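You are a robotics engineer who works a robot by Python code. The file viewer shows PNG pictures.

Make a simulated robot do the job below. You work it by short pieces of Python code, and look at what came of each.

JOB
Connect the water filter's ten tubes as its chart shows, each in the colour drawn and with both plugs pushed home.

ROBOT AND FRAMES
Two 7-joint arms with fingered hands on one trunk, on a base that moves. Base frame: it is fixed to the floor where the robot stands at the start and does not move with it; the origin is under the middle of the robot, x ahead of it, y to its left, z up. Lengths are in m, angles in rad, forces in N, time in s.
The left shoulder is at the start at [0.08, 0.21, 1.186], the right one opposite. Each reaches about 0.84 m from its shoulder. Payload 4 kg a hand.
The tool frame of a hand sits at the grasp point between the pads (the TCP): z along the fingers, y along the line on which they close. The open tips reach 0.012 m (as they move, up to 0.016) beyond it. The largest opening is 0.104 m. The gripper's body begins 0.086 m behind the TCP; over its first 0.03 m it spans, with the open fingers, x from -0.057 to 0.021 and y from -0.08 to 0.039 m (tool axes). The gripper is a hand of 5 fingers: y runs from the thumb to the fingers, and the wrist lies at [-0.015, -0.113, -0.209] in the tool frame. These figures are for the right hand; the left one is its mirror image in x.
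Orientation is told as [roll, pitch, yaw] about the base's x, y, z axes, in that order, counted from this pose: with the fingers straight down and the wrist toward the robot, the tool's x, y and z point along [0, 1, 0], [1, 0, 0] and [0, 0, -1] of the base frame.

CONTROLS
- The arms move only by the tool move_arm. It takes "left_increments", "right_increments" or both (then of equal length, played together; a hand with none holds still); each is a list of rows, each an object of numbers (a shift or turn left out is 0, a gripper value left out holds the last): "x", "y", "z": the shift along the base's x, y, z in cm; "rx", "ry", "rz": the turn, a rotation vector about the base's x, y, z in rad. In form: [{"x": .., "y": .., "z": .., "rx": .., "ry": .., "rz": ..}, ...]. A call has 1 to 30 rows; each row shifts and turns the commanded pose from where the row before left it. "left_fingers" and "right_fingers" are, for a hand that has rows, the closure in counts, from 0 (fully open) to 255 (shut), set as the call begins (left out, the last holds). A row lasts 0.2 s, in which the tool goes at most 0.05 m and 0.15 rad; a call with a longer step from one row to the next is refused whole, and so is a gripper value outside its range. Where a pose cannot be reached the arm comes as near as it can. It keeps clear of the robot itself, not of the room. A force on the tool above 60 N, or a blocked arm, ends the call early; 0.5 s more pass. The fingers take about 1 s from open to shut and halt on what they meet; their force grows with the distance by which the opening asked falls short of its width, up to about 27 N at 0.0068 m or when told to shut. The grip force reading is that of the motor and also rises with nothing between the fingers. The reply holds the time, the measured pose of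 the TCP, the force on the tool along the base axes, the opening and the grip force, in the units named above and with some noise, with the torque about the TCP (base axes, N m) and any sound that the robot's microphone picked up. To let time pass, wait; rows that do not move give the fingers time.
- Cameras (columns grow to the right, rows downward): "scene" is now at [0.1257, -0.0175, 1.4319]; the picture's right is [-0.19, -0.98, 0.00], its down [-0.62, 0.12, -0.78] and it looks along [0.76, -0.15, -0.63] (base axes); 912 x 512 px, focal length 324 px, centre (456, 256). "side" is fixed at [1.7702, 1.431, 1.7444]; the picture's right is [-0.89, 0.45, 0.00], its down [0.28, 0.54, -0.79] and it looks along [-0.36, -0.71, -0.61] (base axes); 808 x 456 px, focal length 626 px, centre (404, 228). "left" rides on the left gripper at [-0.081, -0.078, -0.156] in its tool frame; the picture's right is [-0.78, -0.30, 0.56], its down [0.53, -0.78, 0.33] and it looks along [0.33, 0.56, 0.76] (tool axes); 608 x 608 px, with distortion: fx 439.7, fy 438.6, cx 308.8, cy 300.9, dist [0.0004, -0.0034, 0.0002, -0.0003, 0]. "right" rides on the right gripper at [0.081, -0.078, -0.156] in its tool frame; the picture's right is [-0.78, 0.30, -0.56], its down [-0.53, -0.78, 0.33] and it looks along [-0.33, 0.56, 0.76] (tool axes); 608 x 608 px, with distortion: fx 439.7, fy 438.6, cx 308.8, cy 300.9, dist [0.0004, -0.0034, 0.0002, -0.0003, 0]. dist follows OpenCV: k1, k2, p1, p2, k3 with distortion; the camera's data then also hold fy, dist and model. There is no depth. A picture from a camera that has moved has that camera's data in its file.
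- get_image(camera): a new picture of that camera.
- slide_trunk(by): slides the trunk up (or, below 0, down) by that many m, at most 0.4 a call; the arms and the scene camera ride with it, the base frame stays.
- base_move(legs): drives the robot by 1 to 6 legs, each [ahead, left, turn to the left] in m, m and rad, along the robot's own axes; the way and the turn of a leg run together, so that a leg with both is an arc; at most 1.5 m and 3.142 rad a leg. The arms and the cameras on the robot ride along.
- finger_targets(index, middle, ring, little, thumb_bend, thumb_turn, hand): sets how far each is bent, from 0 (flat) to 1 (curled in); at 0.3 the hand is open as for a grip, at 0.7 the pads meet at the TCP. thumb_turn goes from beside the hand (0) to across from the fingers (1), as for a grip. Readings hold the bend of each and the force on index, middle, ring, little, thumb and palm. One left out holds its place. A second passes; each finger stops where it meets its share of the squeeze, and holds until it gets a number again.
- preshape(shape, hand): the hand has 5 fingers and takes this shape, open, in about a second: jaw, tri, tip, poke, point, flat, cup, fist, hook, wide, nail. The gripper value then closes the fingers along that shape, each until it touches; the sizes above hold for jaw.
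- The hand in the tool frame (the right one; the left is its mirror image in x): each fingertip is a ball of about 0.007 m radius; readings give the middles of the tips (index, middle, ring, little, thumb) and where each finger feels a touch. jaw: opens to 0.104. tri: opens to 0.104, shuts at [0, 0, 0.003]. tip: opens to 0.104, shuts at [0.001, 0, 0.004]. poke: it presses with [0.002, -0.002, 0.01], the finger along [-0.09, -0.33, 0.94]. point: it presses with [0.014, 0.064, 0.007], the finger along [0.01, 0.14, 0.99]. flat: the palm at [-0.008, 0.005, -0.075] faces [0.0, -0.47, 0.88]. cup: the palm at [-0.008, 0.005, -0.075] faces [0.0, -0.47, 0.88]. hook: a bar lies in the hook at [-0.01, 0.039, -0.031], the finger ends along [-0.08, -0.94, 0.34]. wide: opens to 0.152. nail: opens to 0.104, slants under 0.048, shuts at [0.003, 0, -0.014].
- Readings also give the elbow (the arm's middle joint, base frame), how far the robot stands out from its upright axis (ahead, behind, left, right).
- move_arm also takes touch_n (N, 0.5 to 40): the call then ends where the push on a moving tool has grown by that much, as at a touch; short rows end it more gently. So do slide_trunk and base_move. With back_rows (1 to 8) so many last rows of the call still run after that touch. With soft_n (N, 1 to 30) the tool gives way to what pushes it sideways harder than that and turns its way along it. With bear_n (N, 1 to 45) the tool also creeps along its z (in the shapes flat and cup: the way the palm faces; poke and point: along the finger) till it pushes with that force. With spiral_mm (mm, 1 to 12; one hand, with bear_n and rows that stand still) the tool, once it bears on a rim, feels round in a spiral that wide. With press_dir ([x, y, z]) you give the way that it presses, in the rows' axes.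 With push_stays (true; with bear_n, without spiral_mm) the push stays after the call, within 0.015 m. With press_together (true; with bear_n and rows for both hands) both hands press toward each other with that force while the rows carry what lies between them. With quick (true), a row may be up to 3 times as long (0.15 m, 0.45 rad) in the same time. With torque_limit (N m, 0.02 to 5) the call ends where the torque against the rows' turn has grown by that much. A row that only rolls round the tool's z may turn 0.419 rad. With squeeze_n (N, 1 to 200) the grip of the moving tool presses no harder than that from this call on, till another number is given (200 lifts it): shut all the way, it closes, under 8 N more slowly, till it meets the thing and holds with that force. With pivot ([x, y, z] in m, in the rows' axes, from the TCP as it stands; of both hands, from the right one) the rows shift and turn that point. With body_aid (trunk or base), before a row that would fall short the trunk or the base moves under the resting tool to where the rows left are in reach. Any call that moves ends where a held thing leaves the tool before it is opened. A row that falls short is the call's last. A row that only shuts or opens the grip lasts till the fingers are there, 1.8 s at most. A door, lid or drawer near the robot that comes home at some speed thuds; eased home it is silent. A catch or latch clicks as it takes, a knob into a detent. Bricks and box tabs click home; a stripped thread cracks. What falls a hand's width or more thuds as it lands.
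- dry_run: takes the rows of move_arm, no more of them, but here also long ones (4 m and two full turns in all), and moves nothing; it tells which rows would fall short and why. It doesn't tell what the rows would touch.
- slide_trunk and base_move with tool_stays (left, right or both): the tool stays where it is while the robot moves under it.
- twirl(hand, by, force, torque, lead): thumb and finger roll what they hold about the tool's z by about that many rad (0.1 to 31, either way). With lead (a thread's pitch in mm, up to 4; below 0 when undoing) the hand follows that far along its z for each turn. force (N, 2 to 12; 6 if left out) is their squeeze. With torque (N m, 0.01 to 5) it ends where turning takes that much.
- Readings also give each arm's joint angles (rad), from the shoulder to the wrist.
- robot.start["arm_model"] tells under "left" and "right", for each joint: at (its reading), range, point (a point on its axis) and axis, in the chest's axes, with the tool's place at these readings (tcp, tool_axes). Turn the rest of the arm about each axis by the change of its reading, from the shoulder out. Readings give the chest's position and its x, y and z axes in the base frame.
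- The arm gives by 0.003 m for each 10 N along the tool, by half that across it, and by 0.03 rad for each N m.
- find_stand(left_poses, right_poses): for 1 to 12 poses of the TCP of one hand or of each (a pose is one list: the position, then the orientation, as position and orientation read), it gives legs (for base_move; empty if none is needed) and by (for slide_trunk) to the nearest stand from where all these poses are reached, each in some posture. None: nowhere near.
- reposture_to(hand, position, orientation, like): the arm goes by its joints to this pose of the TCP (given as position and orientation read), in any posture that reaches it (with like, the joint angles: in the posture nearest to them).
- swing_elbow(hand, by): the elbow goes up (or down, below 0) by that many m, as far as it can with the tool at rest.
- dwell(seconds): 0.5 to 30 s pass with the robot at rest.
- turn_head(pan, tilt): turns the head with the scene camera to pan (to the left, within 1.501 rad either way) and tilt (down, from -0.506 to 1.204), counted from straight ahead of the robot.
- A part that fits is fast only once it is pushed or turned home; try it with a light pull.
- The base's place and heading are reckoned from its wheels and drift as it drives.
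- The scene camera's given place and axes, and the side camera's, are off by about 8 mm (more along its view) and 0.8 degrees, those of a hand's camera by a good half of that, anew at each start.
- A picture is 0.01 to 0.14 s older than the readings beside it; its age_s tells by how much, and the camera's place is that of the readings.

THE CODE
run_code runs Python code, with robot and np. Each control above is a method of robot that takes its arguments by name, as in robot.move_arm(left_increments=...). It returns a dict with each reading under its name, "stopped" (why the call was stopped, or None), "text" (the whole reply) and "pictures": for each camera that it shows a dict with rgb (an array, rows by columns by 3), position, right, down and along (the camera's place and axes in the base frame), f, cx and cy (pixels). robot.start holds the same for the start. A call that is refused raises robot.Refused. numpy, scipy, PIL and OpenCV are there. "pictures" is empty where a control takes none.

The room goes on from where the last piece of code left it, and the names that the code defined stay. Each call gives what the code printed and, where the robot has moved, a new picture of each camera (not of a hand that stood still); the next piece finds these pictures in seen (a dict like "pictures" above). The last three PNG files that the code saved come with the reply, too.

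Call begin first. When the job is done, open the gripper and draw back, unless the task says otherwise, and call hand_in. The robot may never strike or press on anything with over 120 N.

Request:
begin()

```text
The code runs in /workdir/runs/start0.
time_s: 0.0
left_position: [0.5077, 0.2724, 0.9777]
left_orientation: [0.001, 0.001, 0.0]
left_wrist_force: [0.6, -0.6, 0.7]
left_torque: [-0.01, -0.01, -0.03]
left_finger_gap: 0.1038
left_grip_force: 0.1
left_shape: jaw
left_bend: [0.3, 0.3, 0.3, 0.3, 0.3, 0.97]
left_finger forces: [0.0, 0.0, 0.1, 0.0, 0.1, 0.0]
left_fingertips: [[-0.0062, 0.0584, 0.0032], [0.0108, 0.0592, 0.0049], [0.0285, 0.0595, -0.0003], [0.043, 0.0566, -0.0196], [-0.0003, -0.0585, 0.0016]]
left_joint angles: [0.251, 0.639, -0.012, 1.881, 0.159, -1.883, -0.141]
left_elbow: [0.2399, 0.2506, 0.9307]
right_position: [0.4494, -0.1573, 0.982]
right_orientation: [0.0, 0.002, -0.001]
right_wrist_force: [-0.4, 0.0, -0.2]
right_torque: [0.01, -0.05, -0.01]
right_finger_gap: 0.1034
right_grip_force: 0.0
right_shape: jaw
right_bend: [0.3, 0.3, 0.3, 0.3, 0.3, 0.97]
right_finger forces: [0.0, 0.0, 0.0, 0.1, 0.0, 0.0]
right_fingertips: [[0.0068, 0.0582, 0.003], [-0.0101, 0.0596, 0.0041], [-0.0279, 0.0588, -0.0003], [-0.0427, 0.0573, -0.0188], [0.0003, -0.059, 0.0019]]
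right_joint angles: [-0.187, 0.531, 0.049, 2.129, -0.117, -2.012, 0.051]
right_elbow: [0.2081, -0.1826, 0.9175]
trunk travel left (down, up): [-0.561, 0.279]
robot x, y, heading: [-0.0006, -0.0005, 0.001]
stands out: [0.584, 0.27, 0.335, 0.285]
chest position: [0.0029, -0.0001, 1.1858]
chest axes: [[1.0, 0.0, -0.0024], [0.0, 1.0, -0.0004], [0.0024, 0.0004, 1.0]]
head pan, tilt: [-0.192, 0.677]
at 0 s; pictures: scene, right, left, side
```

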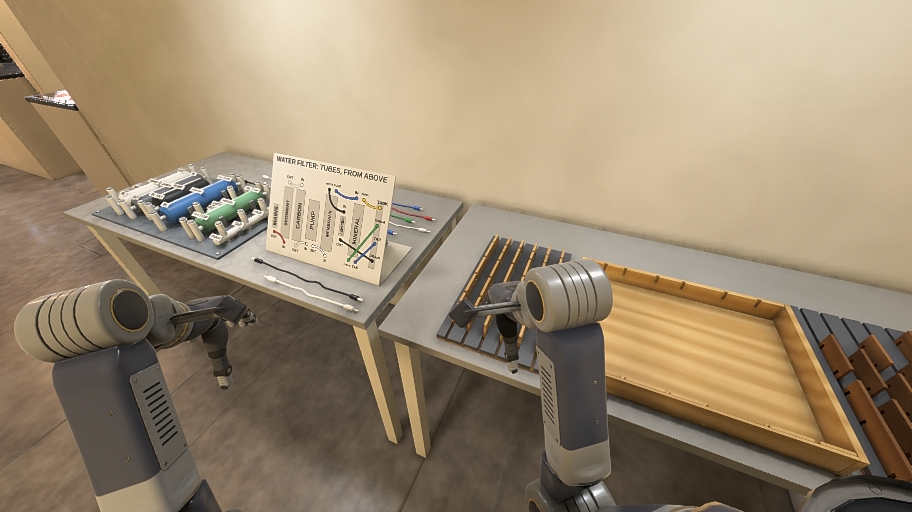

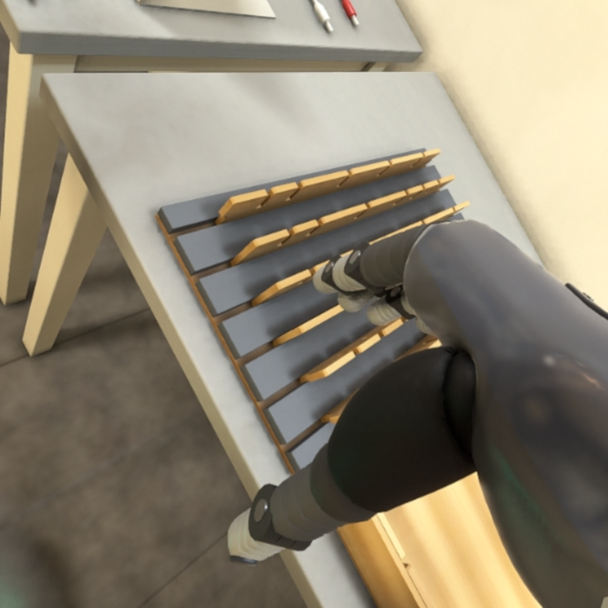

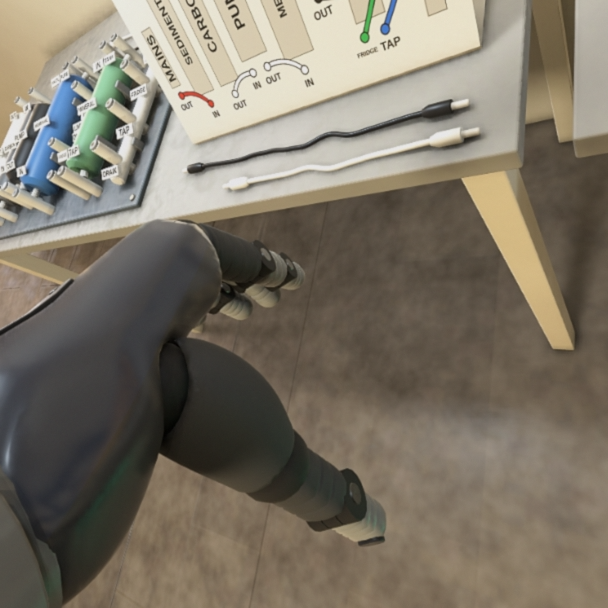

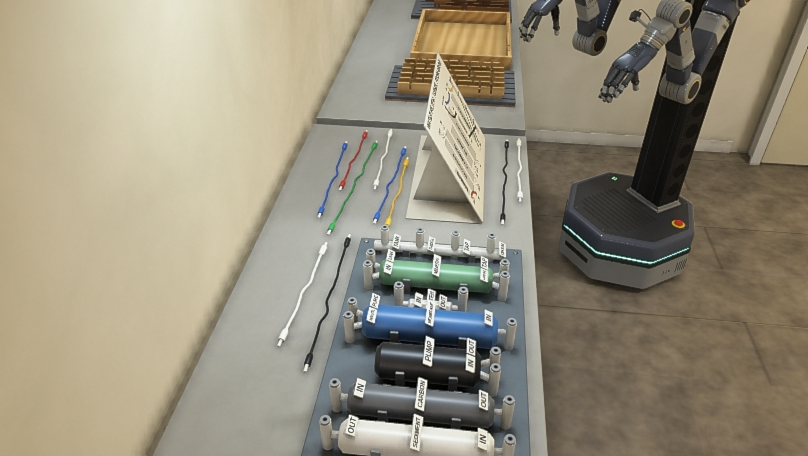

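```python
import numpy as np, cv2, time, json
from PIL import Image
S=robot.start
print(S.keys())
for k,v in S['pictures'].items():
    print(k,{a:b for a,b in v.items() if a!='rgb'})
print(S['arm_model'])
def crop(p,box,sc,name):
    im=Image.fromarray(p['rgb'] if isinstance(p,dict) else p).crop(box)
    im=im.resize((int(im.width*sc),int(im.height*sc)),Image.LANCZOS); im.save(name)
crop(S['pictures']['scene'],(240,140,440,320),5,'a.png')
crop(S['pictures']['side'],(260,100,560,456),3,'b.png')
```

```text
dict_keys(['stopped', 'text', 'time_s', 'left_position', 'left_orientation', 'left_wrist_force', 'left_torque', 'left_finger_gap', 'left_grip_force', 'left_shape', 'left_bend', 'left_finger forces', 'left_fingertips', 'left_joint angles', 'left_elbow', 'right_position', 'right_orientation', 'right_wrist_force', 'right_torque', 'right_finger_gap', 'right_grip_force', 'right_shape', 'right_bend', 'right_finger forces', 'right_fingertips', 'right_joint angles', 'right_elbow', 'trunk travel left (down, up)', 'robot x, y, heading', 'stands out', 'chest position', 'chest axes', 'head pan, tilt', 'pictures', 'arm_model'])
scene {'position': array([ 0.1257, -0.0175,  1.4319]), 'right': array([-1.912e-01, -9.816e-01,  8.000e-04]), 'down': array([-0.6172,  0.1196, -0.7777]), 'along': array([ 0.7633, -0.1492, -0.6286]), 'f': 323.5, 'cx': 456.0, 'cy': 256.0, 'age_s': 0.04}
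right {'position': array([ 0.3715, -0.0788,  1.1372]), 'right': array([ 0.2966, -0.7756,  0.5573]), 'down': array([-0.7776, -0.5349, -0.3304]), 'along': array([ 0.5543, -0.3354, -0.7618]), 'f': 439.7, 'cx': 308.8, 'cy': 300.9, 'fy': 438.6, 'dist': array([ 0.0004, -0.0034,  0.0002, -0.0003,  0.    ]), 'model': 'radial', 'age_s': 0.037}
left {'position': array([0.431 , 0.1913, 1.1346]), 'right': array([-0.2967, -0.7755, -0.5573]), 'down': array([-0.7762,  0.5358, -0.3323]), 'along': array([ 0.5564,  0.334 , -0.7609]), 'f': 439.7, 'cx': 308.8, 'cy': 300.9, 'fy': 438.6, 'dist': array([ 0.0004, -0.0034,  0.0002, -0.0003,  0.    ]), 'model': 'radial', 'age_s': 0.04}
side {'position': array([1.7702, 1.431 , 1.7444]), 'right': array([-0.8917,  0.4527,  0.    ]), 'down': array([ 0.2758,  0.5434, -0.7929]), 'along': array([-0.3589, -0.707 , -0.6094]), 'f': 626.4, 'cx': 404.0, 'cy': 228.0, 'age_s': 0.066}
{'left': {'at': [0.25185, 0.63844, -0.01152, 1.88164, 0.15848, -1.88286, -0.14172], 'range': [[-1.8675, 1.8675], [-1.15192, 2.16421], [-2.56563, 2.56563], [0.03491, 2.56563], [-2.86234, 2.86234], [-2.00713, 2.00713], [-3.00197, 3.00197]], 'point': [[0.0769, 0.2096, 0.0704], [0.0771, 0.2096, 0.0004], [0.1292, 0.223, -0.0718], [0.2353, 0.2504, -0.2521], [0.2737, 0.2593, -0.1623], [0.3888, 0.2867, 0.0039], [0.4312, 0.2867, -0.0519]], 'axis': [[-0.0024, -0.0004, 1.0], [0.2492, -0.9685, 0.0003], [-0.5791, -0.1488, 0.8016], [0.2402, -0.9707, -0.0067], [-0.5646, -0.1341, -0.8144], [0.1125, -0.99, 0.085], [-0.6049, -0.0003, 0.7963]], 'slides': [False, False, False, False, False, False, False], 'tcp': [0.5031, 0.2718, -0.2049], 'tool_axes': [[-0.0001, 1.0, 0.0004], [1.0, 0.0001, 0.0038], [0.0038, 0.0004, -1.0]]}, 'right': {'at': [-0.18658, 0.52988, 0.04887, 2.12983, -0.11764, -2.01306, 0.05027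], 'range': [[-1.8675, 1.8675], [-1.15192, 2.16421], [-2.56563, 2.56563], [0.03491, 2.56563], [-2.86234, 2.86234], [-2.00713, 2.00713], [-3.00197, 3.00197]], 'point': [[0.0769, -0.2104, 0.0702], [0.0771, -0.2104, 0.0002], [0.122, -0.202, -0.0773], [0.2096, -0.1844, -0.2684], [0.2363, -0.1829, -0.1741], [0.3301, -0.1738, 0.0068], [0.3725, -0.1737, -0.0489]], 'axis': [[0.0024, 0.0004, -1.0], [0.1855, -0.9827, 0.0001], [0.4988, 0.094, -0.8616], [0.1439, -0.9893, -0.0247], [0.4601, 0.0448, 0.8868], [0.0401, -0.9988, 0.0297], [0.6048, 0.0006, -0.7964]], 'slides': [False, False, False, False, False, False, False], 'tcp': [0.4444, -0.1586, -0.2019], 'tool_axes': [[-0.0001, 1.0, 0.0007], [1.0, 0.0001, 0.0037], [0.0037, 0.0007, -1.0]]}}
at 0 s; pictures: a.png, b.png
```

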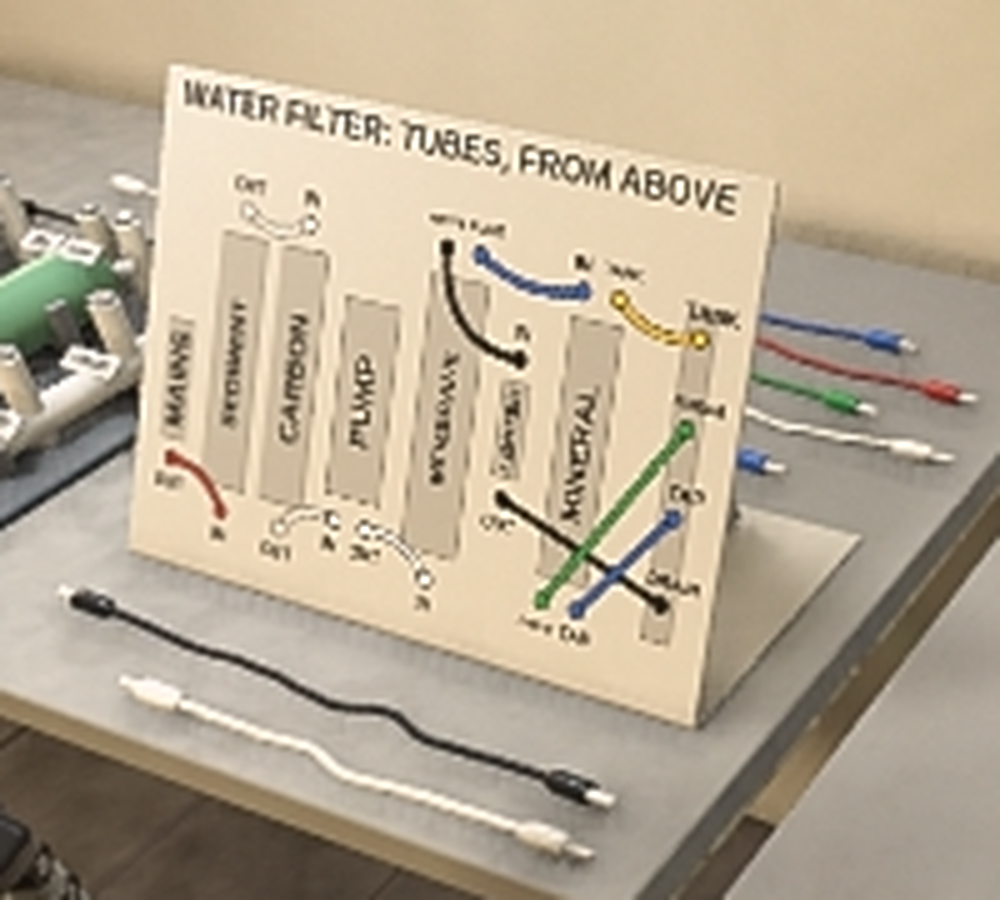

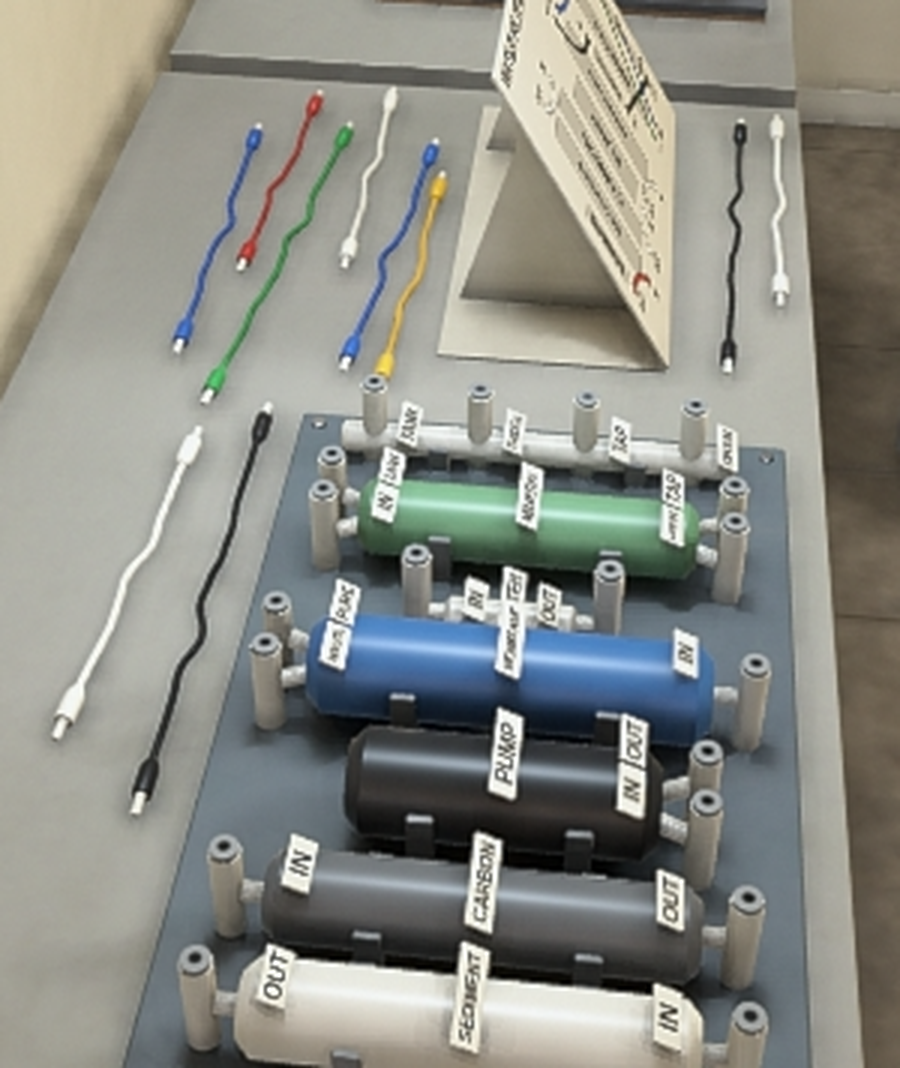

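```python
from scipy.spatial.transform import Rotation as Rot
np.set_printoptions(precision=4,suppress=True,linewidth=150)
def ray(p,u,v):
    fx=p['f'];fy=p.get('fy',fx)
    x=(u-p['cx'])/fx;y=(v-p['cy'])/fy
    d=np.array(p['along'])+x*np.array(p['right'])+y*np.array(p['down'])
    return np.array(p['position'],float),d/np.linalg.norm(d)
def onz(p,u,v,z):
    o,d=ray(p,u,v);return o+d*(z-o[2])/d[2]
def proj(p,X):
    X=np.asarray(X,float);d=X-np.array(p['position'])
    z=d@np.array(p['along']);
    return np.stack([p['cx']+p['f']*(d@np.array(p['right']))/z,p['cy']+p.get('fy',p['f'])*(d@np.array(p['down']))/z],-1)
def tri(obs):
    A=np.zeros((3,3));b=np.zeros(3)
    rs=[ray(*o) for o in obs]
    for o,d in rs:
        M=np.eye(3)-np.outer(d,d);A+=M;b+=M@o
    X=np.linalg.solve(A,b)
    return X,[round(float(np.linalg.norm(np.cross(X-o,d))),4) for o,d in rs]
P0=S['pictures']
sc,sd,lf,rt=P0['scene'],P0['side'],P0['left'],P0['right']
print('corner',tri([(sc,365,323),(sd,526,136),(lf,523,165)]))
print('white plug R',tri([(sc,357,311),(sd,519,139),(lf,479,131)]))
print('white plug L',tri([(sc,265,277),(sd,520,201),(lf,224,187)]))
print('black R',tri([(sc,362,300),(sd,507,140),(lf,469,103)]))
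print('black L',tri([(sc,252,259),(sd,502,224),(lf,183,171)]))
print('chart bot R',tri([(sc,379,285),(sd,485,138),(lf,481,46)]))
print('chart bot L',tri([(sc,266,250),(sd,483,222),(lf,193,142)]))
print('chart top L',tri([(sc,274,153),(sd,424,127)]))
print('chart top R',tri([(sc,395,177),(sd,438,54)]))
```

```text
corner (array([0.6746, 0.106 , 0.8004]), [0.0029, 0.0086, 0.0114])
white plug R (array([0.7151, 0.1218, 0.811 ]), [0.0035, 0.0057, 0.0031])
white plug L (array([0.8974, 0.3851, 0.8093]), [0.0036, 0.0048, 0.0034])
black R (array([0.7509, 0.1112, 0.8107]), [0.0027, 0.0062, 0.0043])
black L (array([0.9935, 0.4452, 0.8082]), [0.0043, 0.0049, 0.003])
chart bot R (array([0.8023, 0.0689, 0.8088]), [0.0032, 0.0059, 0.0055])
chart bot L (array([1.0319, 0.4154, 0.8084]), [0.0037, 0.003, 0.0027])
chart top L (array([1.1607, 0.3341, 1.0643]), [0.0029, 0.0029])
chart top R (array([ 0.9281, -0.0142,  1.0652]), [0.0043, 0.0043])
at 0 s; pictures: none, as the robot has not moved
```

```python
for n,(u,v) in dict(c0=(526,136),e1=(548,455),farR=(313,124),far2=(152,455)).items(): print(n,onz(sd,u,v,0.805))
for n,(u,v) in dict(c0=(365,323),nearL=(63,211),farL=(228,151),farR=(463,202),t2c=(379,329),t2far=(473,203),t2e=(790,481)).items(): print(n,onz(sc,u,v,0.805))
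th=np.arctan2(-0.553,0.833)
def T(X): 
    d=np.array(X[:2])-np.array([0.675,0.106]); return np.array([d@[np.cos(th),np.sin(th)],d@[-np.sin(th),np.cos(th)]])
for n,(u,v) in dict(c0=(526,136),e1=(548,455),farR=(313,124),far2=(152,455),plate1=(361,238),plate2=(521,250),blue1a=(346,141),blue1b=(319,217),greena=(376,141),greenb=(329,234),wha=(326,242),whb=(279,347),bka=(349,234),bkb=(305,372),ya=(407,157),yb=(388,227),stand1=(422,135),stand2=(406,217)).items(): print(n,T(onz(sd,u,v,0.808)))
for n,(u,v) in dict(c0=(365,323),nearL=(63,211),farL=(228,151),farR=(463,202),t2c=(379,329),t2far=(473,203),t2e=(790,481),pl=(92,214),pr=(219,259)).items(): print(n,T(onz(sc,u,v,0.805)))
crop(sc,(50,140,300,280),4,'a.png')
```

```text
c0 [0.6781 0.0996 0.805 ]
e1 [1.2842 1.0057 0.805 ]
farR [ 1.2292 -0.2659  0.805 ]
far2 [1.8747 0.7059 0.805 ]
c0 [0.6727 0.1029 0.805 ]
nearL [1.426  1.2169 0.805 ]
farL [1.9534 0.8208 0.805 ]
farR [ 1.2094 -0.2568  0.805 ]
t2c [0.6476 0.0694 0.805 ]
t2far [ 1.1945 -0.2932  0.805 ]
t2e [ 0.199  -0.5966  0.805 ]
c0 [0.0067 0.0019]
e1 [0.0105 1.0885]
farR [0.6658 0.0022]
far2 [0.6662 1.1651]
plate1 [0.4191 0.5507]
plate2 [0.0386 0.5518]
blue1a [0.5431 0.0951]
blue1b [0.5382 0.4793]
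greena [0.4539 0.0847]
greenb [0.4987 0.5443]
wha [0.4993 0.5755]
whb [0.5206 0.9096]
bka [0.4506 0.5387]
bkb [0.4549 0.9644]
ya [0.3513 0.1655]
yb [0.3605 0.5001]
stand1 [0.3205 0.0323]
stand2 [0.3213 0.4539]
c0 [-0.0002 -0.0038]
nearL [0.0112 1.3409]
farL [0.6697 1.3026]
farR [ 0.6459 -0.0067]
t2c [-0.0026 -0.0457]
t2far [ 0.6536 -0.0453]
t2e [-0.008  -0.8486]
pl [0.0402 1.2164]
pr [0.0362 0.551 ]
at 0 s; pictures: a.png
```

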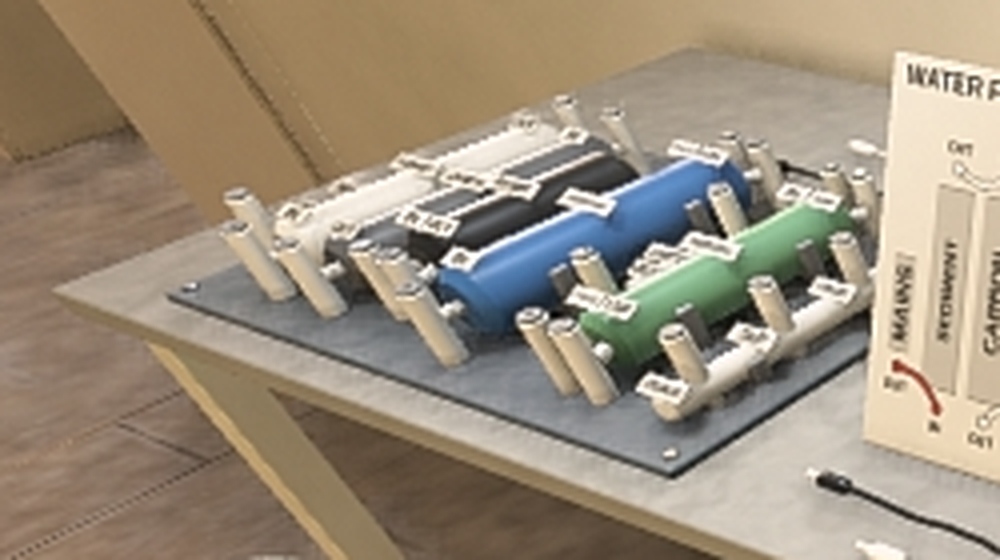

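```python
r=robot.slide_trunk(by=0.12)
r=robot.base_move(legs=[[0,0,th]])
print(r['text'])
r=robot.turn_head(pan=1.3,tilt=0.8)
```

```text
time_s: 4.1
left_position: [0.5754, -0.0395, 1.0976]
left_orientation: [0.0, 0.002, -0.564]
left_wrist_force: [0.3, 0.8, 0.0]
left_torque: [-0.01, 0.01, -0.01]
left_finger_gap: 0.1038
left_grip_force: 0.1
left_shape: jaw
left_bend: [0.3, 0.3, 0.3, 0.3, 0.3, 0.97]
left_finger forces: [0.0, 0.0, 0.0, 0.1, 0.1, 0.0]
left_fingertips: [[-0.0062, 0.0584, 0.0032], [0.0108, 0.0592, 0.0049], [0.0285, 0.0595, -0.0003], [0.043, 0.0566, -0.0196], [-0.0003, -0.0585, 0.0016]]
left_joint angles: [0.255, 0.641, -0.014, 1.881, 0.161, -1.887, -0.14]
left_elbow: [0.3335, 0.0849, 1.0519]
right_position: [0.296, -0.3728, 1.1013]
right_orientation: [0.0, 0.001, -0.561]
right_wrist_force: [-0.9, -0.4, 0.3]
right_torque: [0.01, 0.0, 0.0]
right_finger_gap: 0.1034
right_grip_force: 0.0
right_shape: jaw
right_bend: [0.3, 0.3, 0.3, 0.3, 0.3, 0.97]
right_finger forces: [0.0, 0.0, 0.1, 0.0, 0.0, 0.0]
right_fingertips: [[0.0068, 0.0582, 0.003], [-0.0101, 0.0596, 0.0041], [-0.0279, 0.0588, -0.0003], [-0.0427, 0.0573, -0.0188], [0.0003, -0.059, 0.0019]]
right_joint angles: [-0.185, 0.534, 0.047, 2.129, -0.117, -2.016, 0.051]
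right_elbow: [0.0802, -0.2674, 1.0378]
trunk travel left (down, up): [-0.68, 0.16]
robot x, y, heading: [-0.0017, -0.0004, -0.559]
stands out: [0.584, 0.27, 0.336, 0.284]
chest position: [0.0034, -0.0009, 1.3057]
chest axes: [[0.8461, -0.533, -0.0024], [0.533, 0.8461, -0.0008], [0.0025, -0.0006, 1.0]]
head pan, tilt: [-0.192, 0.677]
at 6 s; pictures: scene, right, left, side
```

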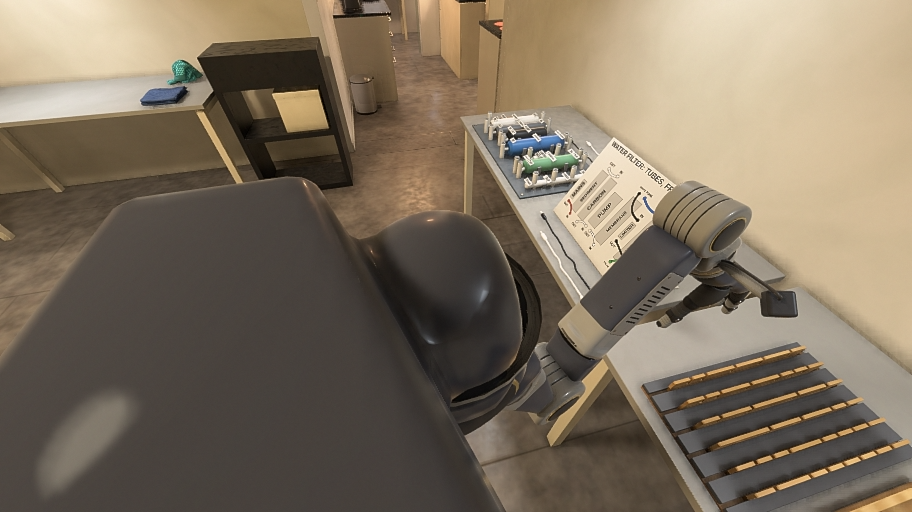

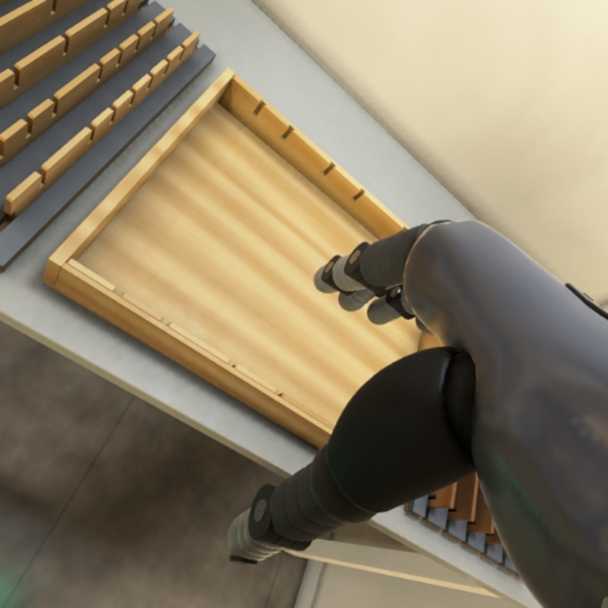

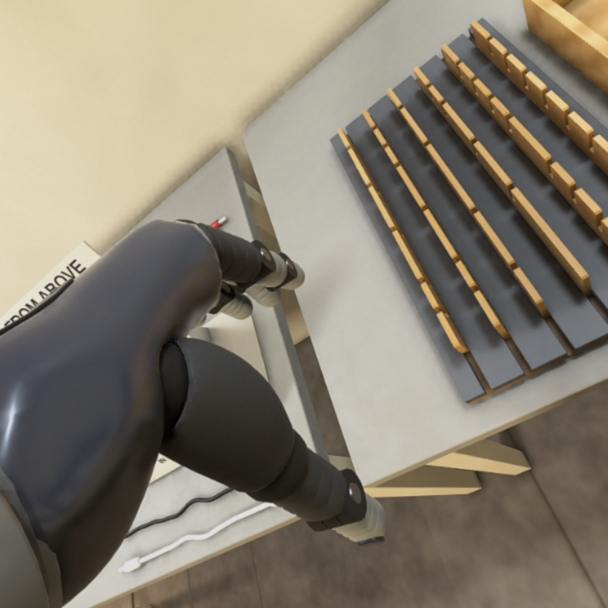

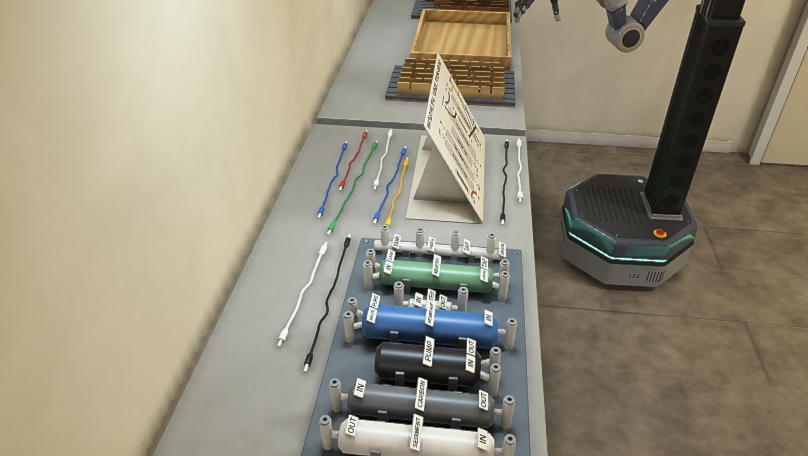

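```python
r=robot.turn_head(pan=0,tilt=0.7)
r=robot.base_move(legs=[[0.02,0.68,-0.025]])
print(r['robot x, y, heading'],T(r['robot x, y, heading']))
g=robot.get_image(camera='scene')
print(g.keys())
p=g['pictures']['scene']
crop(p,(330,170,590,380),4,'a.png')
```

```text
[0.3816, 0.5654, -0.571] [-0.4985  0.2205]
dict_keys(['stopped', 'text', 'taken', 'pictures'])
at 12 s; pictures: scene, right, left, side, a.png
```

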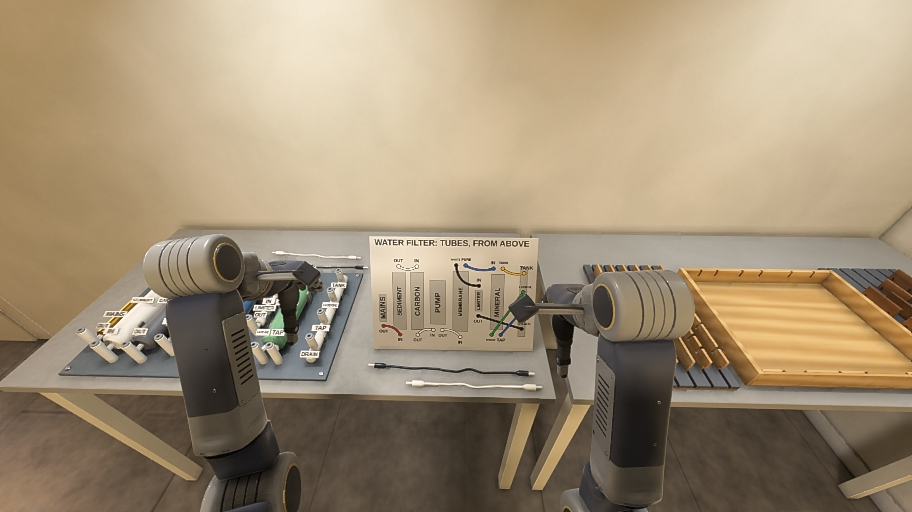

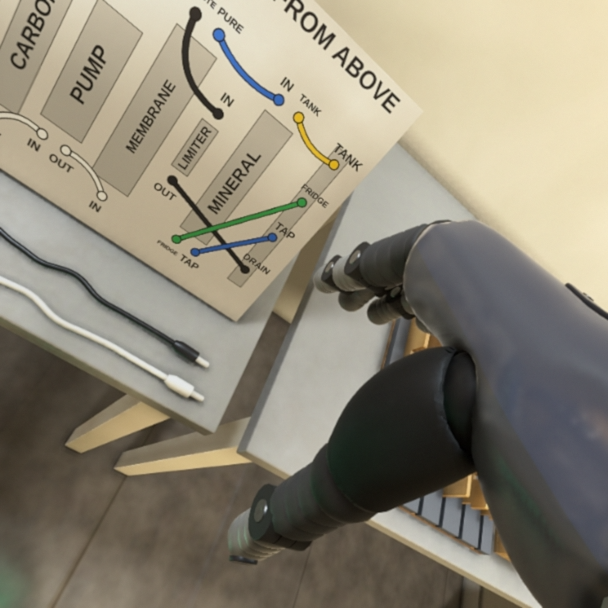

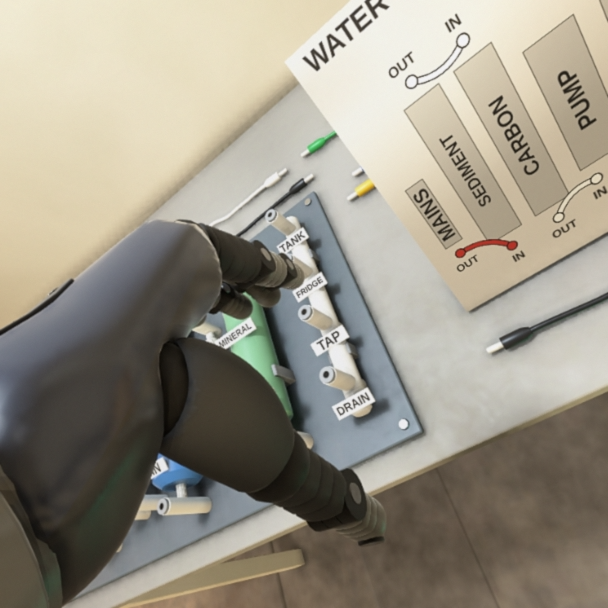

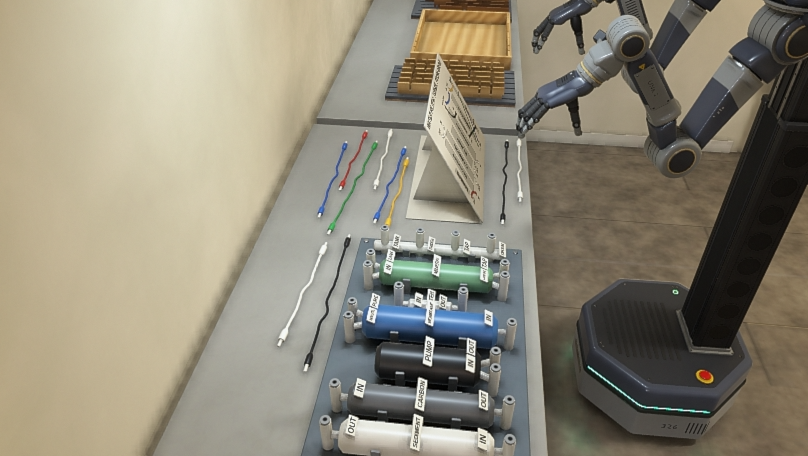

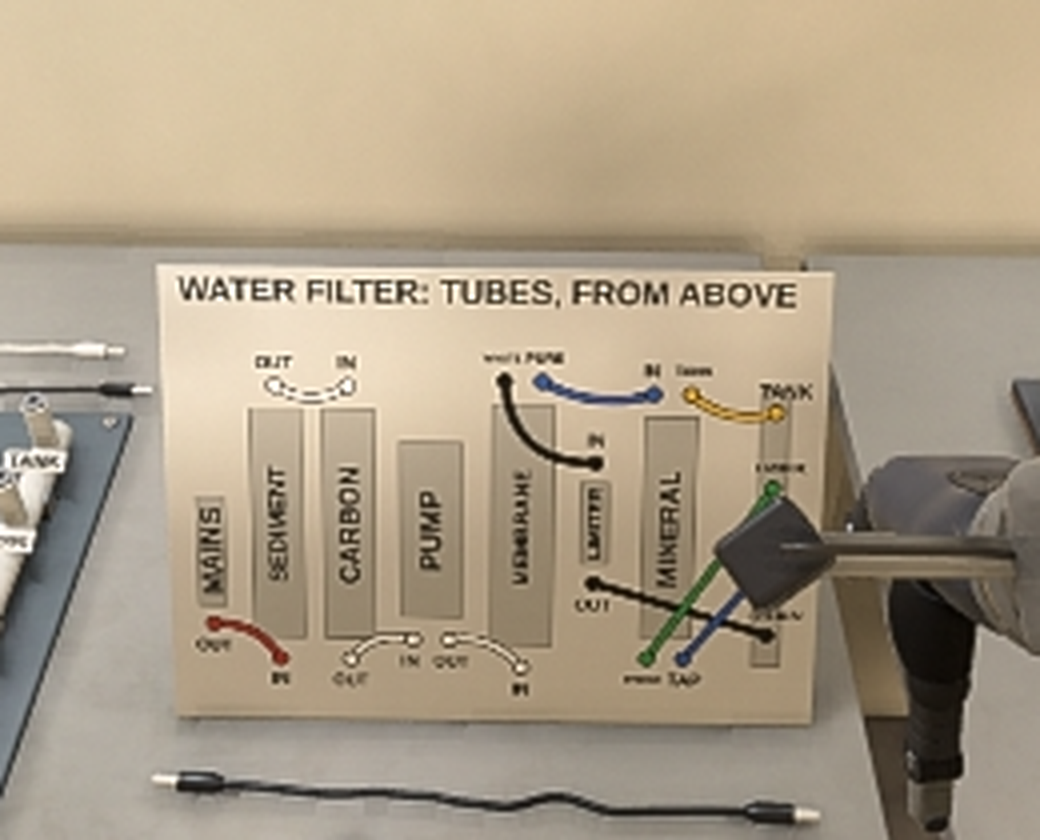

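```python
r=robot.base_move(legs=[[0.0,0.63,-0.012],[0.1,0,0]])
print(r['robot x, y, heading'],T(r['robot x, y, heading']))
r=robot.turn_head(pan=0,tilt=0.95)
for sh in ['tri','nail','tip']:
    r=robot.preshape(shape=sh,hand='right')
    print(sh,r['right_bend'],r['right_fingertips'],r['right_finger_gap'])
    for c in [170,220,255]:
        r=robot.move_arm(right_increments=[{}]*3,right_fingers=c)
        print('  ',c,r['right_bend'],r['right_fingertips'],r['right_finger_gap'])
print(r['text'])
```

```text
[0.8087, 1.0604, -0.552] [-0.4165  0.8691]
tri [0.31, 0.3, 0.92, 0.92, 0.3, 0.97] [[0.009, 0.0579, 0.0031], [-0.0089, 0.0588, 0.0043], [-0.0251, -0.0079, -0.0499], [-0.0369, -0.0095, -0.0559], [0.0003, -0.059, 0.0019]] 0.1022
   170 [0.57, 0.57, 0.95, 0.96, 0.56, 1.0] [[0.0086, 0.0244, 0.0041], [-0.0079, 0.0237, 0.0044], [-0.0255, -0.007, -0.056], [-0.0375, -0.0085, -0.0617], [0.0, -0.0254, 0.0026]] 0.0349
   220 [0.64, 0.65, 0.95, 0.96, 0.64, 1.0] [[0.0082, 0.0134, 0.0033], [-0.0081, 0.0136, 0.0045], [-0.0249, -0.007, -0.0551], [-0.0352, -0.0083, -0.0618], [-0.0008, -0.0143, 0.0025]] 0.0138
   255 [0.71, 0.73, 0.99, 1.0, 0.75, 1.0] [[0.0086, 0.0028, 0.0045], [-0.0105, -0.0012, 0.0023], [-0.0249, -0.0067, -0.0608], [-0.0366, -0.0081, -0.067], [0.0007, 0.0003, 0.0004]] 0.0
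nail [0.32, 0.92, 0.97, 0.98, 0.33, 0.98] [[0.0014, 0.0557, 0.0028], [-0.0082, -0.0053, -0.0454], [-0.024, -0.0067, -0.0589], [-0.0357, -0.0078, -0.0645], [0.0, -0.0512, 0.0043]] 0.0966
   170 [0.68, 0.93, 0.95, 0.96, 0.49, 1.0] [[0.002, 0.0253, -0.014], [-0.0088, -0.0039, -0.0469], [-0.0249, -0.007, -0.056], [-0.0371, -0.0074, -0.0619], [0.0016, -0.0243, -0.0144]] 0.0347
   220 [0.73, 0.93, 0.95, 0.96, 0.5, 1.0] [[0.0037, 0.0139, -0.0144], [-0.0088, -0.0039, -0.0469], [-0.0249, -0.007, -0.056], [-0.0359, -0.0078, -0.0624], [0.003, -0.0152, -0.0147]] 0.0142
   255 [0.77, 0.99, 1.0, 1.0, 0.5, 1.0] [[0.0042, 0.003, -0.014], [-0.0079, -0.0042, -0.0558], [-0.0257, -0.0069, -0.0637], [-0.036, -0.0072, -0.0687], [0.0031, -0.007, -0.0146]] 0.0
tip [0.33, 0.93, 0.98, 0.98, 0.33, 0.98] [[0.0002, 0.0548, 0.004], [-0.0089, -0.0043, -0.0471], [-0.0247, -0.0061, -0.0595], [-0.0349, -0.0075, -0.065], [-0.0006, -0.0573, 0.0016]] 0.0937
   170 [0.56, 0.93, 0.95, 0.96, 0.56, 1.0] [[-0.0004, 0.0238, 0.0035], [-0.0088, -0.0042, -0.0467], [-0.0246, -0.0071, -0.0554], [-0.0357, -0.0082, -0.0629], [-0.0003, -0.0264, 0.0032]] 0.0366
   220 [0.64, 0.93, 0.95, 0.96, 0.64, 1.0] [[-0.0002, 0.0135, 0.0036], [-0.0089, -0.003, -0.0472], [-0.0246, -0.0071, -0.0554], [-0.0357, -0.0082, -0.0629], [-0.0004, -0.0157, 0.0022]] 0.0137
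   255 [0.71, 0.97, 0.99, 1.0, 0.72, 1.0] [[0.0022, 0.0024, 0.0043], [-0.0091, -0.0038, -0.0532], [-0.0246, -0.0073, -0.0607], [-0.0356, -0.0076, -0.0673], [-0.0041, -0.0033, 0.001]] 0.0
time_s: 39.5
left_position: [1.3854, 1.023, 1.0977]
left_orientation: [-0.001, 0.002, -0.554]
left_wrist_force: [0.0, 0.7, 0.5]
left_mean force: [0.06, -0.07, 0.09]
left_torque: [0.01, 0.02, -0.02]
left_finger_gap: 0.1038
left_grip_force: 0.1
left_shape: jaw
left_bend: [0.3, 0.3, 0.3, 0.3, 0.3, 0.97]
left_finger forces: [0.1, 0.0, 0.1, 0.0, 0.0, 0.0]
left_fingertips: [[-0.0062, 0.0584, 0.0032], [0.0108, 0.0592, 0.0049], [0.0285, 0.0595, -0.0003], [0.043, 0.0566, -0.0196], [-0.0003, -0.0585, 0.0016]]
left_joint angles: [0.255, 0.641, -0.014, 1.881, 0.161, -1.887, -0.14]
left_elbow: [1.1446, 1.1478, 1.0542]
right_position: [1.1087, 0.6871, 1.1015]
right_orientation: [-0.002, -0.002, -0.553]
right_wrist_force: [1.0, -0.1, 0.5]
right_mean force: [0.05, -0.1, -0.02]
right_torque: [-0.02, 0.01, -0.04]
right_finger_gap: 0.0
right_grip_force: 26.9
right_shape: tip
right_bend: [0.71, 0.97, 0.99, 1.0, 0.72, 1.0]
right_finger forces: [0.1, 0.0, 0.0, 0.0, 0.0, 0.0]
right_fingertips: [[0.0022, 0.0024, 0.0043], [-0.0091, -0.0038, -0.0532], [-0.0246, -0.0073, -0.0607], [-0.0356, -0.0076, -0.0673], [-0.0041, -0.0033, 0.001]]
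right_joint angles: [-0.185, 0.534, 0.047, 2.128, -0.117, -2.018, 0.051]
right_elbow: [0.8957, 0.7876, 1.0394]
right joints allow a turn about the tool's z of: [3.491, -3.84]
trunk travel left (down, up): [-0.68, 0.16]
robot x, y, heading: [0.8086, 1.0605, -0.552]
stands out: [0.584, 0.27, 0.335, 0.285]
chest position: [0.8127, 1.0565, 1.3056]
chest axes: [[0.851, -0.5251, -0.0024], [0.5251, 0.851, -0.0004], [0.0023, -0.001, 1.0]]
head pan, tilt: [0.0, 0.951]
at 40 s; pictures: scene, right, left, side
```

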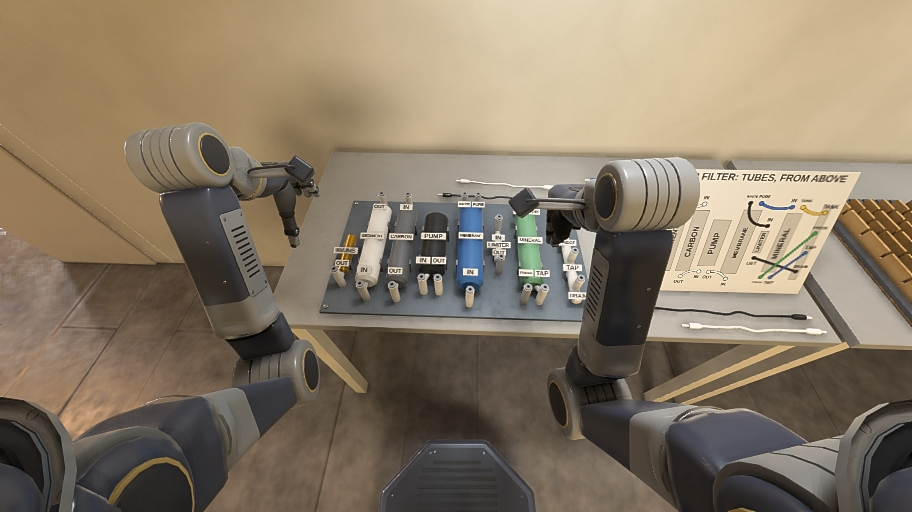

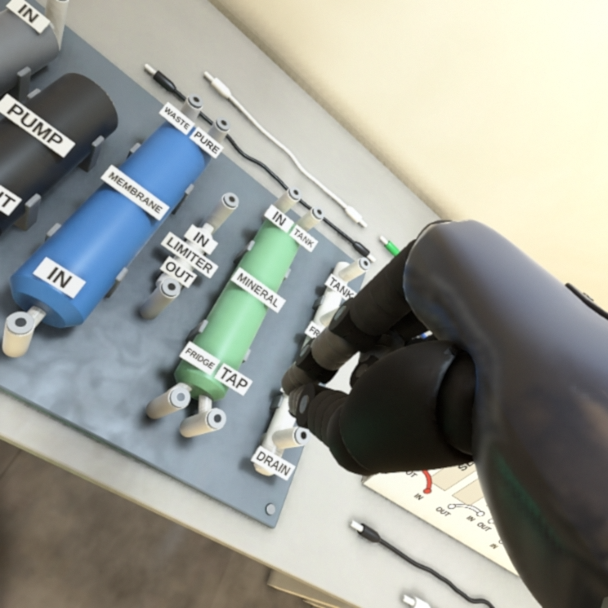

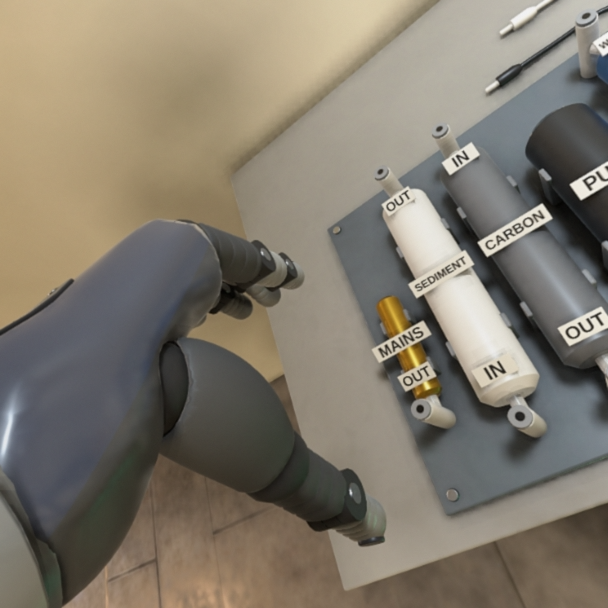

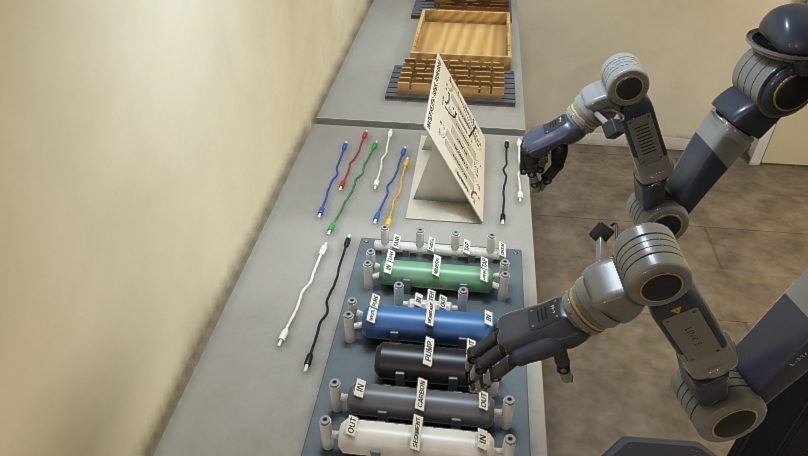

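```python
R0=np.array([[0,1,0],[1,0,0],[0,0,-1.]]).T
def Rb(o): return Rot.from_euler('xyz',o).as_matrix()@R0
def rpy(R): return Rot.from_matrix(R@R0.T).as_euler('xyz')
def Rx(a): return Rot.from_rotvec([a,0,0]).as_matrix()
def Ry(a): return Rot.from_rotvec([0,a,0]).as_matrix()
def Rz(a): return Rot.from_rotvec([0,0,a]).as_matrix()
st={}
def upd(r):
    for k,v in r.items():
        if k not in('pictures',): st[k]=v
    return r
r=upd(robot.move_arm(right_increments=[{}]*3,right_fingers=150))
print(r['pictures'].keys())
crop(seen['scene'],(310,170,610,330),4,'a.png')
print({k:v for k,v in seen['right'].items() if k!='rgb'})
t=time.time(); g=robot.get_image(camera='right'); print(time.time()-t, g['text'],g['taken'])
import os; print(os.cpu_count())
```

```text
dict_keys([])
{'position': array([1.0862, 0.7951, 1.2575]), 'right': array([-0.153 , -0.8163,  0.557 ]), 'down': array([-0.9425, -0.049 , -0.3307]), 'along': array([ 0.2972, -0.5755, -0.7619]), 'f': 439.7, 'cx': 308.8, 'cy': 300.9, 'fy': 438.6, 'dist': array([ 0.0004, -0.0034,  0.0002, -0.0003,  0.    ]), 'model': 'radial', 'age_s': 0.049}
2.1850149631500244 taken 
2
at 41 s; pictures: scene, right, side, a.png
```

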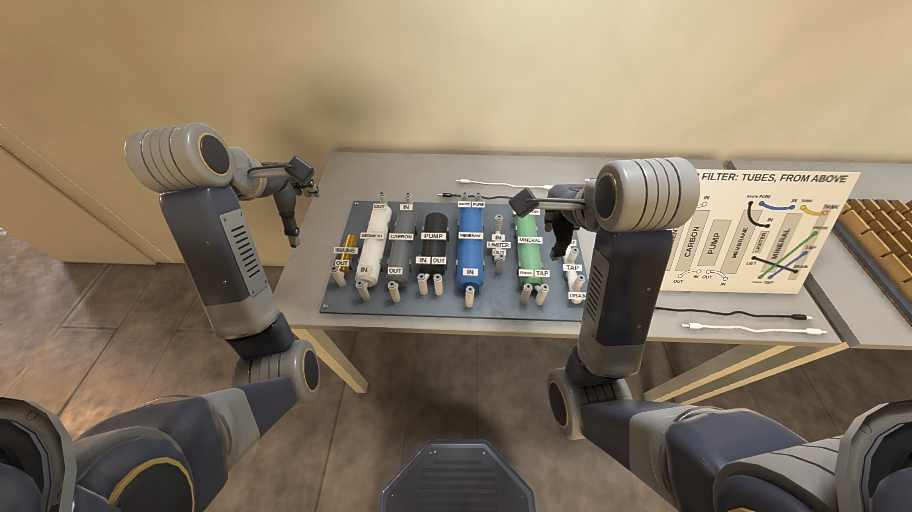

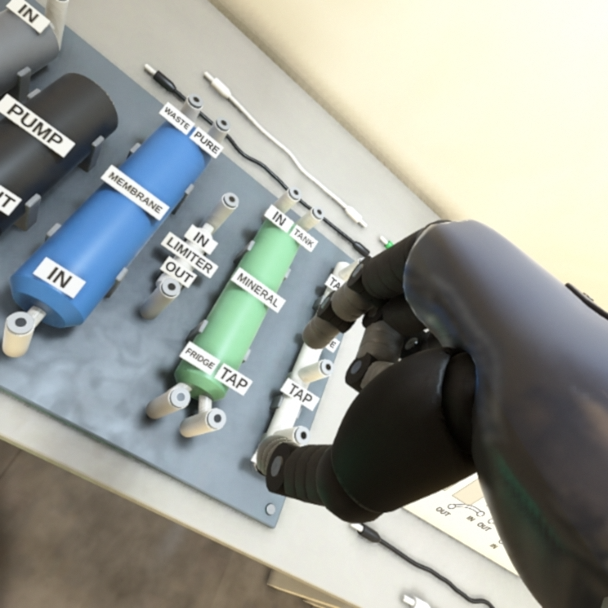

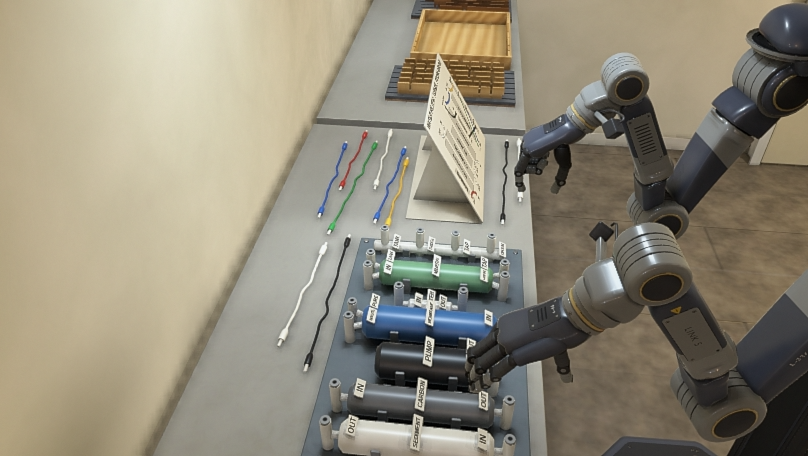

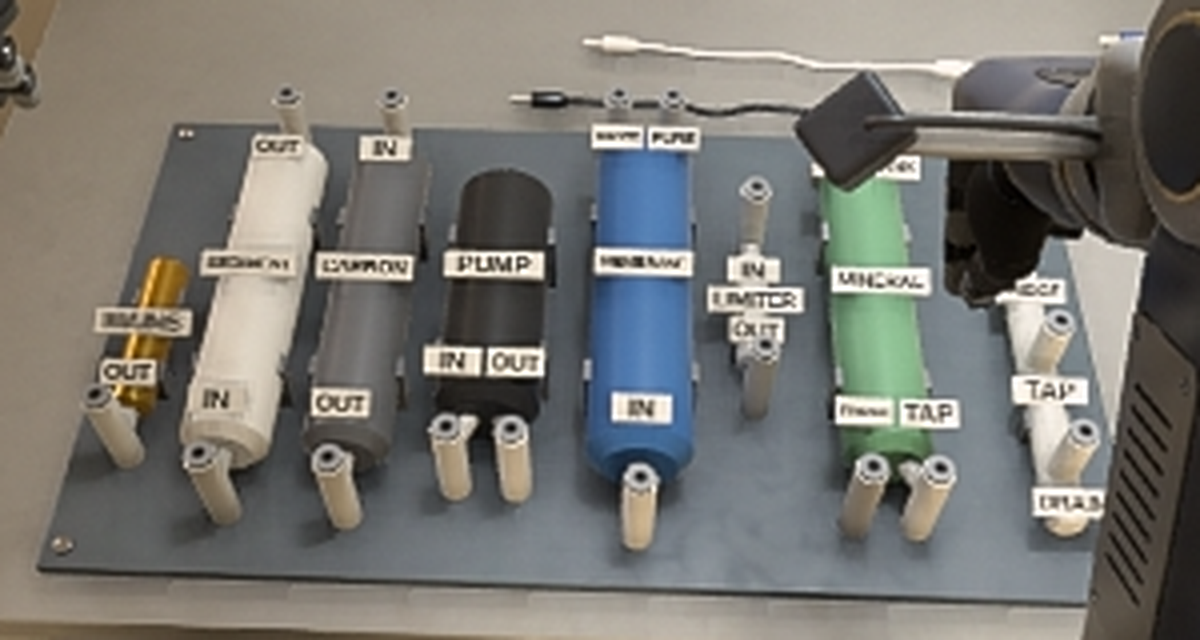

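```python
sc=seen['scene'];rt=seen['right'];lf=robot.get_image(camera='left')['pictures']['left']
def s4(x,y): return (310+x/4-0.5,170+y/4-0.5)
spx=dict(mains=(97,397),sed_in=(201,457),sed_out=(288,96),car_in=(392,98),car_out=(329,459),pump_in=(446,427),pump_out=(511,429),mem_in=(639,475),waste=(619,97),pure=(672,99),lim_in=(757,187),lim_out=(764,348),min_fr=(873,466),min_tap=(939,468),tap=(1060,321),drain=(1083,433))
rpx=dict(mem_in=(21,322),waste=(195,102),pure=(223,125),lim_in=(230,200),lim_out=(171,288),min_fr=(180,396),min_tap=(216,418),tap=(326,367),drain=(301,434),min_in=(295,193),min_tank=(318,213))
lpx=dict(mains=(421,409),sed_in=(520,416),sed_out=(383,174),car_in=(441,131),waste=(586,19))
zs=[]
for n in spx:
    ob=[(sc,*s4(*spx[n]))]
    if n in rpx: ob.append((rt,*rpx[n]))
    if n in lpx: ob.append((lf,*lpx[n]))
    if len(ob)>1:
        X,e=tri(ob); print(n,X,T(X),e); zs.append(X[2])
print(np.mean(zs))
```

```text
mains [1.4282 1.0261 0.8675] [0.1186 1.1832] [0.0003, 0.0003]
sed_in [1.3575 0.988  0.8643] [0.0809 1.1123] [0.0005, 0.0005]
sed_out [1.608  0.8206 0.8661] [0.3821 1.1114] [0.0006, 0.0006]
car_in [1.5656 0.7574 0.8676] [0.3817 1.0353] [0.0002, 0.0002]
mem_in [1.2013 0.7811 0.885 ] [0.0651 0.8535] [0.0004, 0.0004]
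waste [1.4818 0.6171 0.8667] [0.3895 0.872 ] [0.001, 0.0012, 0.0008]
pure [1.4564 0.5869 0.8701] [0.385  0.8328] [0.0001, 0.0001]
lim_in [1.3297 0.6077 0.9058] [0.2679 0.7801] [0.0009, 0.0009]
lim_out [1.2381 0.6658 0.8806] [0.1595 0.7778] [0.0003, 0.0003]
min_fr [1.1373 0.6644 0.8841] [0.0763 0.7209] [0.0009, 0.0009]
min_tap [1.1157 0.6345 0.8862] [0.0748 0.684 ] [0.0009, 0.0009]
tap [1.1573 0.5009 0.8824] [0.1834 0.5957] [0.0019, 0.0019]
drain [1.0921 0.5421 0.8769] [0.1063 0.594 ] [0.0014, 0.0014]
0.8771680789667777
at 41 s; pictures: none, as the robot has not moved
```

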